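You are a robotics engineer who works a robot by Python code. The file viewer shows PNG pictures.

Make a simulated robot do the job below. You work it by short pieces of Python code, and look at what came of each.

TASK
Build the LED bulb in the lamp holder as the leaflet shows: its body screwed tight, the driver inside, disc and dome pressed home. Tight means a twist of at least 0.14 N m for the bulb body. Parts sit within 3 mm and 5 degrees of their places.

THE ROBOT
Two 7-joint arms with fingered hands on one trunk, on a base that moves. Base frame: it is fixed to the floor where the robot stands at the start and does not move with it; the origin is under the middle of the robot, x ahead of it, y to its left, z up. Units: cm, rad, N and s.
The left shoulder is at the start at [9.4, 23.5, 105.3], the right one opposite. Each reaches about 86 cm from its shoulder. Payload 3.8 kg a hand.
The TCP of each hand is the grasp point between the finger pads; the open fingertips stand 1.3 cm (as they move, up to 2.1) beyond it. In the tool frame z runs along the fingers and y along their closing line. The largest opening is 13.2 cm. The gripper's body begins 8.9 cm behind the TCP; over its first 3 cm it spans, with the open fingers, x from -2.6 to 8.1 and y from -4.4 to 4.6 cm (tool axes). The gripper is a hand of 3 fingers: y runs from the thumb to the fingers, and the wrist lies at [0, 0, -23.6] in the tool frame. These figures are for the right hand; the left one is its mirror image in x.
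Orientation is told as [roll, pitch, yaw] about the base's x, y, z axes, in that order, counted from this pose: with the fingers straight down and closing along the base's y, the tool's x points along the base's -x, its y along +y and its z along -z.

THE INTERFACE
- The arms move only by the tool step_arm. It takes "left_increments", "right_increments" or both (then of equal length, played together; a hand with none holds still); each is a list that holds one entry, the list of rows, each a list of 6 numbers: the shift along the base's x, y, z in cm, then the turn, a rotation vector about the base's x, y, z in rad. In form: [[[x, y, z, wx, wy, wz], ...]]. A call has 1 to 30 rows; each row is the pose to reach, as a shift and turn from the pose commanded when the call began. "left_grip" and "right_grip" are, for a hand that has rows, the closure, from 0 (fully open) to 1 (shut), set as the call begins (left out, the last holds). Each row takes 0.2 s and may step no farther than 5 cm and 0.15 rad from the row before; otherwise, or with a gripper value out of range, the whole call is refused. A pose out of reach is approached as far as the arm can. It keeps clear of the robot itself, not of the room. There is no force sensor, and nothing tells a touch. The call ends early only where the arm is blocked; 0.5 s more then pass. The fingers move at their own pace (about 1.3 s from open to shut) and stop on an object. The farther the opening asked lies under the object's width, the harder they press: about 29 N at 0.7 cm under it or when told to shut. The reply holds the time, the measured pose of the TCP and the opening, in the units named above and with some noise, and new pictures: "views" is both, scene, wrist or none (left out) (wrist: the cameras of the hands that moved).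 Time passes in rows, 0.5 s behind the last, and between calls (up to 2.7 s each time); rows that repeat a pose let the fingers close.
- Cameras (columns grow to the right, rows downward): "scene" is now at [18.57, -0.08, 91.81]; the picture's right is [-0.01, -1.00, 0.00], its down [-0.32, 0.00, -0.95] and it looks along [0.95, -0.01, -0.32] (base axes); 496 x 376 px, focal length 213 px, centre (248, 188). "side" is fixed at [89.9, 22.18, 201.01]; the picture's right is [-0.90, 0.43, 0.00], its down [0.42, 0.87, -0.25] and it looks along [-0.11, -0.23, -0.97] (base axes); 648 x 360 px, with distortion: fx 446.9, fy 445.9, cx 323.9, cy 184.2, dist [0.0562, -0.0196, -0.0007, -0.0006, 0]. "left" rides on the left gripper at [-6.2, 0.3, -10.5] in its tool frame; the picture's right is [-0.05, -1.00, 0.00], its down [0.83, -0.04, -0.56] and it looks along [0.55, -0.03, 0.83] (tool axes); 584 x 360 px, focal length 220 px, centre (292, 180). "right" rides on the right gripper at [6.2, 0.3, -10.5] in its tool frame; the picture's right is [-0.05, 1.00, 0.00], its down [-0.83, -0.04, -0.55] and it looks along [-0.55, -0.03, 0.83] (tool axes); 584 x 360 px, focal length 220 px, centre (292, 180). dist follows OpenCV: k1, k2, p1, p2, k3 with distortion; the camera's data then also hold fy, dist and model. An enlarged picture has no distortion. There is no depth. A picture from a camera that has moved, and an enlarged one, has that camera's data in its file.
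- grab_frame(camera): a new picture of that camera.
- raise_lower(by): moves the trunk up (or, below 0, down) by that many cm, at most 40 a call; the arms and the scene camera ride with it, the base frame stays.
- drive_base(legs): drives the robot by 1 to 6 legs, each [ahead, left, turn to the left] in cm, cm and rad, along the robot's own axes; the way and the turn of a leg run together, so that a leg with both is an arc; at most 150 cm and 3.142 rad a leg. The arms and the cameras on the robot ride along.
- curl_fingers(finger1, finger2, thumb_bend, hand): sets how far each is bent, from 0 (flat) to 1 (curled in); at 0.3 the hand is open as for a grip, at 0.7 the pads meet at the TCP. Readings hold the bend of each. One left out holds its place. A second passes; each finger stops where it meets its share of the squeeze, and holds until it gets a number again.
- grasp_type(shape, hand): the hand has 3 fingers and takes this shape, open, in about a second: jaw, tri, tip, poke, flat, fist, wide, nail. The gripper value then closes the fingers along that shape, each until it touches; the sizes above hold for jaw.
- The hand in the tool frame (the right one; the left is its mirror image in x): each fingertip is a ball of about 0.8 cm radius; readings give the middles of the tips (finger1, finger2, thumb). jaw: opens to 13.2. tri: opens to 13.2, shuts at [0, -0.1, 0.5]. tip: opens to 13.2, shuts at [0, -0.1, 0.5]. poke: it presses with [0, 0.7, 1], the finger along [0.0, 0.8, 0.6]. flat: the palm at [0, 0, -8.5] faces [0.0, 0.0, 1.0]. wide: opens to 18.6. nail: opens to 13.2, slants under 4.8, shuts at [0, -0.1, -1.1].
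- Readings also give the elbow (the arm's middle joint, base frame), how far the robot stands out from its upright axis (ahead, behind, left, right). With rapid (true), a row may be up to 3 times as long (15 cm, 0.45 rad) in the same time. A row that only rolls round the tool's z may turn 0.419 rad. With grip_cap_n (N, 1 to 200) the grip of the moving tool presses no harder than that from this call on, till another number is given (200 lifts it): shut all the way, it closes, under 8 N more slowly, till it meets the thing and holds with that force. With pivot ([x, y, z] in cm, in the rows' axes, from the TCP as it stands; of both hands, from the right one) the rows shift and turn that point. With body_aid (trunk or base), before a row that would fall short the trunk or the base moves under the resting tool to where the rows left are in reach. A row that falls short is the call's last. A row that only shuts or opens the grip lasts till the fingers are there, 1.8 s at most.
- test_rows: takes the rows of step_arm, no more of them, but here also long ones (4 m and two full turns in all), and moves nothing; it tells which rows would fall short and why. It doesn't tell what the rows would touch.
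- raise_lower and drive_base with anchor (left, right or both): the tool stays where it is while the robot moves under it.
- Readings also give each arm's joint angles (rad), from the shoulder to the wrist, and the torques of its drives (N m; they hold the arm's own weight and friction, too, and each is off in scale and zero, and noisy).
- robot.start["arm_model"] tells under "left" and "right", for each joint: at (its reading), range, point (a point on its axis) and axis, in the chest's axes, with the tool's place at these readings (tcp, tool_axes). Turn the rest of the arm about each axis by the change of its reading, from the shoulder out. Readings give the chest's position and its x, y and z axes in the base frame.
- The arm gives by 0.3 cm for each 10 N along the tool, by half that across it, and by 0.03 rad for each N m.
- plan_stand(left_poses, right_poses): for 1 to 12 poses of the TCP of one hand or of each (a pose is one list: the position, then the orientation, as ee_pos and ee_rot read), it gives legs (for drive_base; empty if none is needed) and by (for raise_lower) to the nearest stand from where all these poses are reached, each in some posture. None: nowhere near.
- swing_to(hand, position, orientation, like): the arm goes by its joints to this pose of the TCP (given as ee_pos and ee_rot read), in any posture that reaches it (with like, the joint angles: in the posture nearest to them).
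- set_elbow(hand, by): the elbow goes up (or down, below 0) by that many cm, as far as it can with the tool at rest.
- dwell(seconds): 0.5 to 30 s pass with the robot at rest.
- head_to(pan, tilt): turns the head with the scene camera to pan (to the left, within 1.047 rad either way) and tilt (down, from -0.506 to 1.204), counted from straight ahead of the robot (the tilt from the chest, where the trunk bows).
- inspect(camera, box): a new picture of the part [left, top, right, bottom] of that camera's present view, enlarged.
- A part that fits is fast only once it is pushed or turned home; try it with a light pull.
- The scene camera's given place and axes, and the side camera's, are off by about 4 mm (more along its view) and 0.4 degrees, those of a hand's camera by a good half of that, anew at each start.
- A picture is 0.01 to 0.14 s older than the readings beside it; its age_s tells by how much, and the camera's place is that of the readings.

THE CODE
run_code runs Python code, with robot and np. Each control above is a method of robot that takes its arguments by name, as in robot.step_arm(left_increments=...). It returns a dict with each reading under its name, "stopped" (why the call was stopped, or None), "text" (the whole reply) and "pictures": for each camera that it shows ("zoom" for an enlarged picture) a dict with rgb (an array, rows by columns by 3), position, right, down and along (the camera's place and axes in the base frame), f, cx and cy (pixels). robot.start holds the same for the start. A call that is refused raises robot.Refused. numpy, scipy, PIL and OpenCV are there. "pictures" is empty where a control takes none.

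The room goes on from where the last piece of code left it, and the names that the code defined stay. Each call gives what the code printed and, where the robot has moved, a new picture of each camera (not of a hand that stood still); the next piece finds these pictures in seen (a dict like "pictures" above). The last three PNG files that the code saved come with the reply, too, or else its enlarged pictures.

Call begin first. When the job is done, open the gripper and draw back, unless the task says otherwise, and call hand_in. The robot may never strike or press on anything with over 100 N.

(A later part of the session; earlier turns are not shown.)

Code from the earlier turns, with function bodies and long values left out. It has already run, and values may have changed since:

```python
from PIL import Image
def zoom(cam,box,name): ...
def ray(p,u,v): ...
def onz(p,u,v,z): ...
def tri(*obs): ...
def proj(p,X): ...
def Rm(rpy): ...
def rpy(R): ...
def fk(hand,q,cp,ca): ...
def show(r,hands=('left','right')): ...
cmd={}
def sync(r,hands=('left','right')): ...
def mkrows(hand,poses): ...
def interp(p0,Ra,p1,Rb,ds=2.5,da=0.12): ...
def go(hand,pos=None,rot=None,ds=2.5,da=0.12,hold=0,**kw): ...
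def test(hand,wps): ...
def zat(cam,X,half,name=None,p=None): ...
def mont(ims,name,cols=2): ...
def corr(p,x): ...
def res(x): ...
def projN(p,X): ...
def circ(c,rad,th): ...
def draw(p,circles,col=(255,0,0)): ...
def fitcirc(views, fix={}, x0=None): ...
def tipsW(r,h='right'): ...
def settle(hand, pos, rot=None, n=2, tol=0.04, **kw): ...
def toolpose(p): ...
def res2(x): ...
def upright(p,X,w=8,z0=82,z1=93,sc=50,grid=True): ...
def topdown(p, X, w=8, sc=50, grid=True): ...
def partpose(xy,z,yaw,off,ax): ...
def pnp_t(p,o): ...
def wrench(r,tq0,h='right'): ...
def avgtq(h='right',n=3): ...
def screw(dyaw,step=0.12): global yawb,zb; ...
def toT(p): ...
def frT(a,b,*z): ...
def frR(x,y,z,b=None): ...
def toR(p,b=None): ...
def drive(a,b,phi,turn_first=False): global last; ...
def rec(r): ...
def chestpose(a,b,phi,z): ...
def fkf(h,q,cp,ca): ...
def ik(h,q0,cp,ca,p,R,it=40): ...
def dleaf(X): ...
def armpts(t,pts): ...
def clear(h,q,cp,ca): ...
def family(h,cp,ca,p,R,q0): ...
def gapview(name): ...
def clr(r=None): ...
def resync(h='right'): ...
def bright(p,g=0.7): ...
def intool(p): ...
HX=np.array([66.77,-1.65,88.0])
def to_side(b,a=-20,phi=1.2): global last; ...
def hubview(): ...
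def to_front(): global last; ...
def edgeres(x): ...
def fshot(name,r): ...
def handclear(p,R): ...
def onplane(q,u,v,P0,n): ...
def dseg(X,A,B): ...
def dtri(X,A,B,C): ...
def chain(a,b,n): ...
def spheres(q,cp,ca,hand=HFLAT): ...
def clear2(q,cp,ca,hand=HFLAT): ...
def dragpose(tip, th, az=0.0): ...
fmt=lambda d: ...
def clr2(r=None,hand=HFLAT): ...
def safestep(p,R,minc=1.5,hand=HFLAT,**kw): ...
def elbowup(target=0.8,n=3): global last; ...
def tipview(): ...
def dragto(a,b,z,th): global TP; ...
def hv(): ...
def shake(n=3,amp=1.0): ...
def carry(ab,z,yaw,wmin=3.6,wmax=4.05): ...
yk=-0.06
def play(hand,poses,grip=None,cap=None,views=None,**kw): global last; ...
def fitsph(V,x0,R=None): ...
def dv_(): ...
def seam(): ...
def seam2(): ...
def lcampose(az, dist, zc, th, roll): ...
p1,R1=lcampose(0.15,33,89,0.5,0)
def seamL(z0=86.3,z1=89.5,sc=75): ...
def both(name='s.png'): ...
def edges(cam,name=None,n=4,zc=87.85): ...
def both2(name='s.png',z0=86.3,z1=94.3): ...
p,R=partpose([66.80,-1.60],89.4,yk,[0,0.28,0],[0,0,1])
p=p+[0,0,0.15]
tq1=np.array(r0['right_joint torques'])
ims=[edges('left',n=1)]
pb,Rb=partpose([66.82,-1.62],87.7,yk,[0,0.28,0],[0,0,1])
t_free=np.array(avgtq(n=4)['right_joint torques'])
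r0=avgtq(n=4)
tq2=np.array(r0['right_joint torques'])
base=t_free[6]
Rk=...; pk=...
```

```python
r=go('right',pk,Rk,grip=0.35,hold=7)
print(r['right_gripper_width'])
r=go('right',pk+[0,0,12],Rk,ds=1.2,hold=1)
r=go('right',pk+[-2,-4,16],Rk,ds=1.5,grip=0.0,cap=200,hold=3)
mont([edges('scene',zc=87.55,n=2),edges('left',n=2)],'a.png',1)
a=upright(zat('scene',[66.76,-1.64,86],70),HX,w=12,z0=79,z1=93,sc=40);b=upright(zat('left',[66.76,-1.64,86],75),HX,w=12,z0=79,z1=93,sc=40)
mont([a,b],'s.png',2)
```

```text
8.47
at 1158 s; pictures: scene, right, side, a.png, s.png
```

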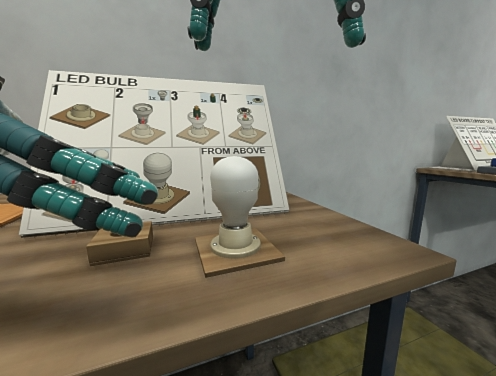

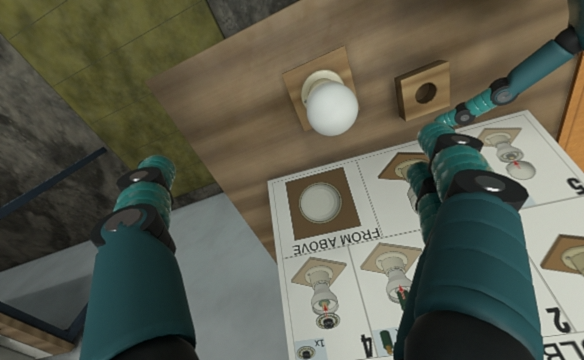

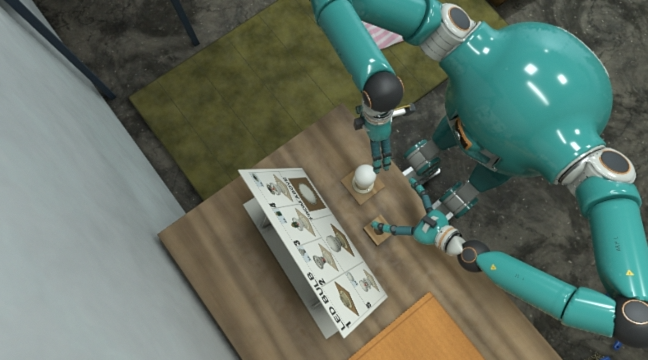

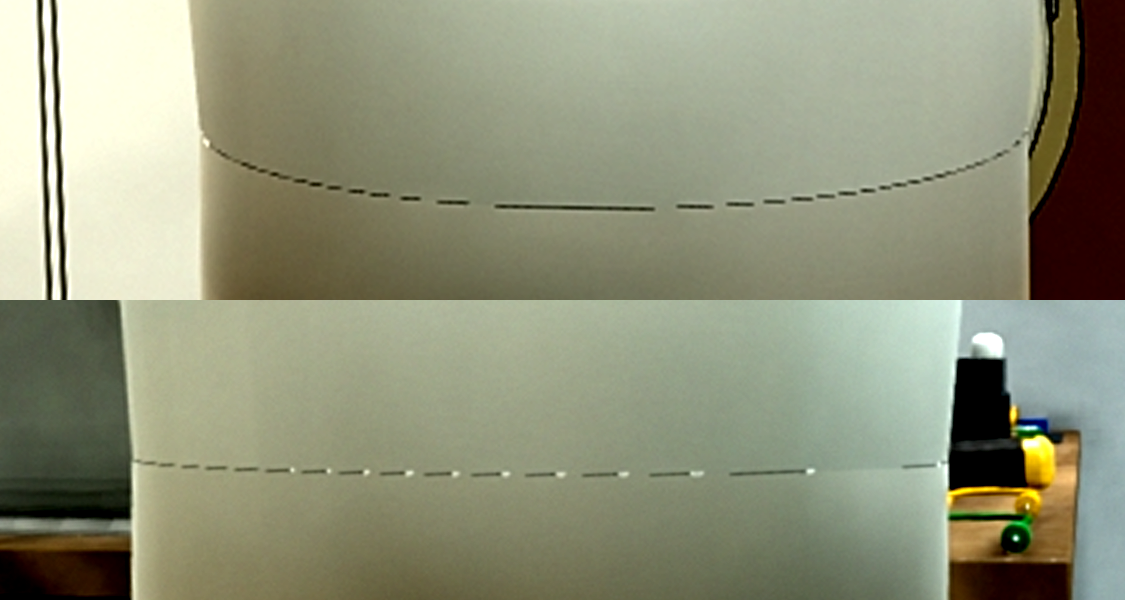

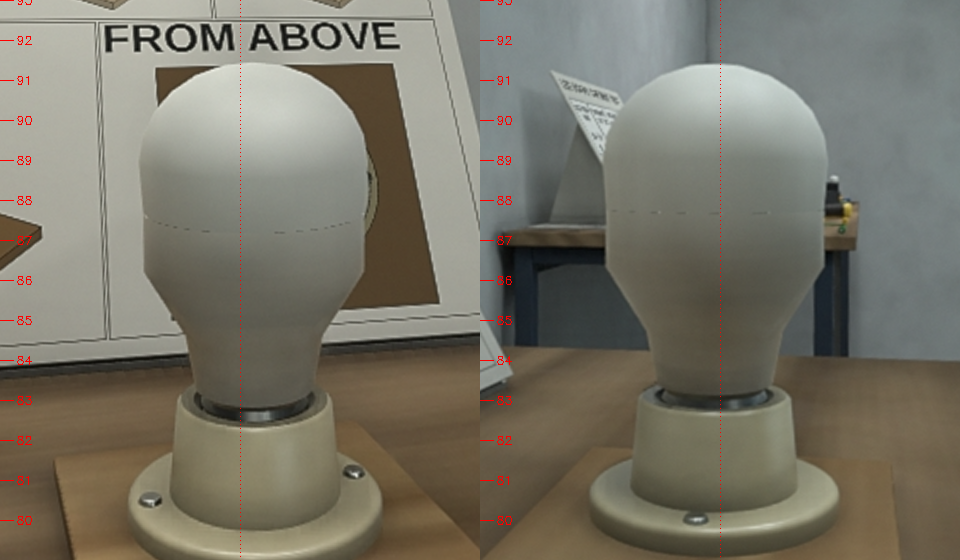

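```python
r=go('left',p1,R1,ds=2.0)
r=go('left',p1+[0,4,16],R1,ds=2.0,hold=1)
r=go('right',cmd['right'][0]+[-3,-12,2],ds=2.0,hold=2)
r=robot.dwell(seconds=3);show(r)
Image.fromarray(edges('scene',zc=87.55,n=2)).save('a.png')
```

```text
t 1167.3 stopped None base [23.53, -0.58, 0.208] chest [28.13, 0.23, 104.77] out [48.9, 28.0, 61.9, 56.7]
left pos [59.67, 21.8, 105.49] rot [-0.009, 1.064, 1.931] w 13.21 
  q [0.567, 1.843, 0.298, 2.178, -0.482, 0.853, 0.745] tq [5.68, 9.71, 6.67, -1.84, 0.47, -0.48, -0.06] elb [26.47, 55.92, 111.88]
right pos [61.75, -17.87, 105.78] rot [0.003, 0.001, -0.123] w 13.15 
  q [2.524, 1.656, -1.248, 2.189, 2.278, -1.862, -0.026] tq [7.06, -1.6, 3.88, -3.55, -0.11, 0.24, -0.02] elb [55.28, -45.16, 118.8]
at 1167 s; pictures: scene, right, left, side, a.png
```

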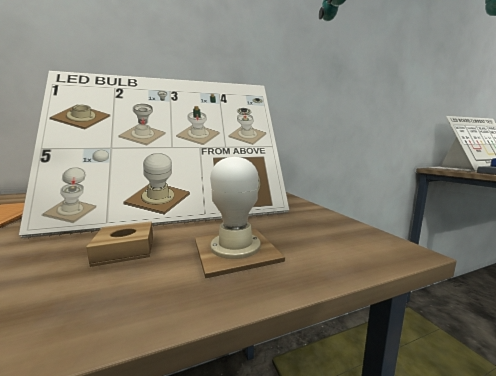

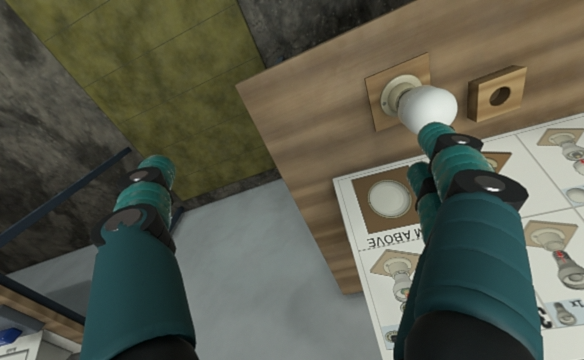

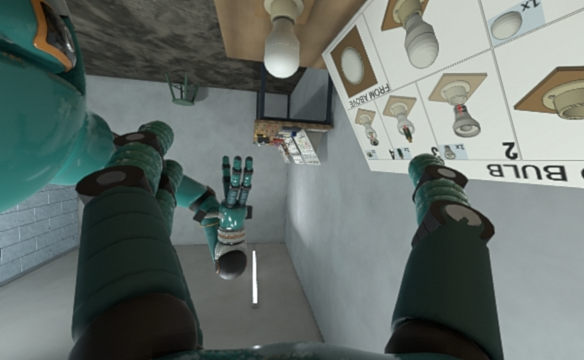

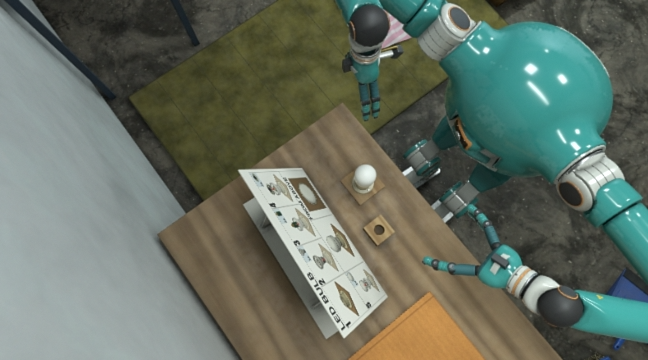

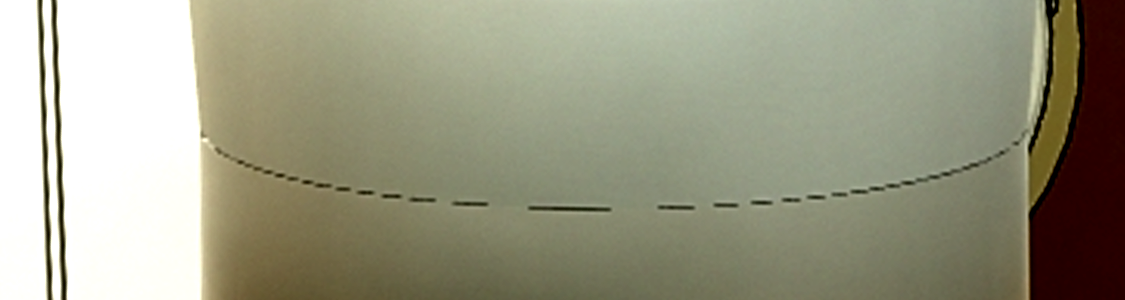

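Request:
hand_in()

```text
Handed in.
```

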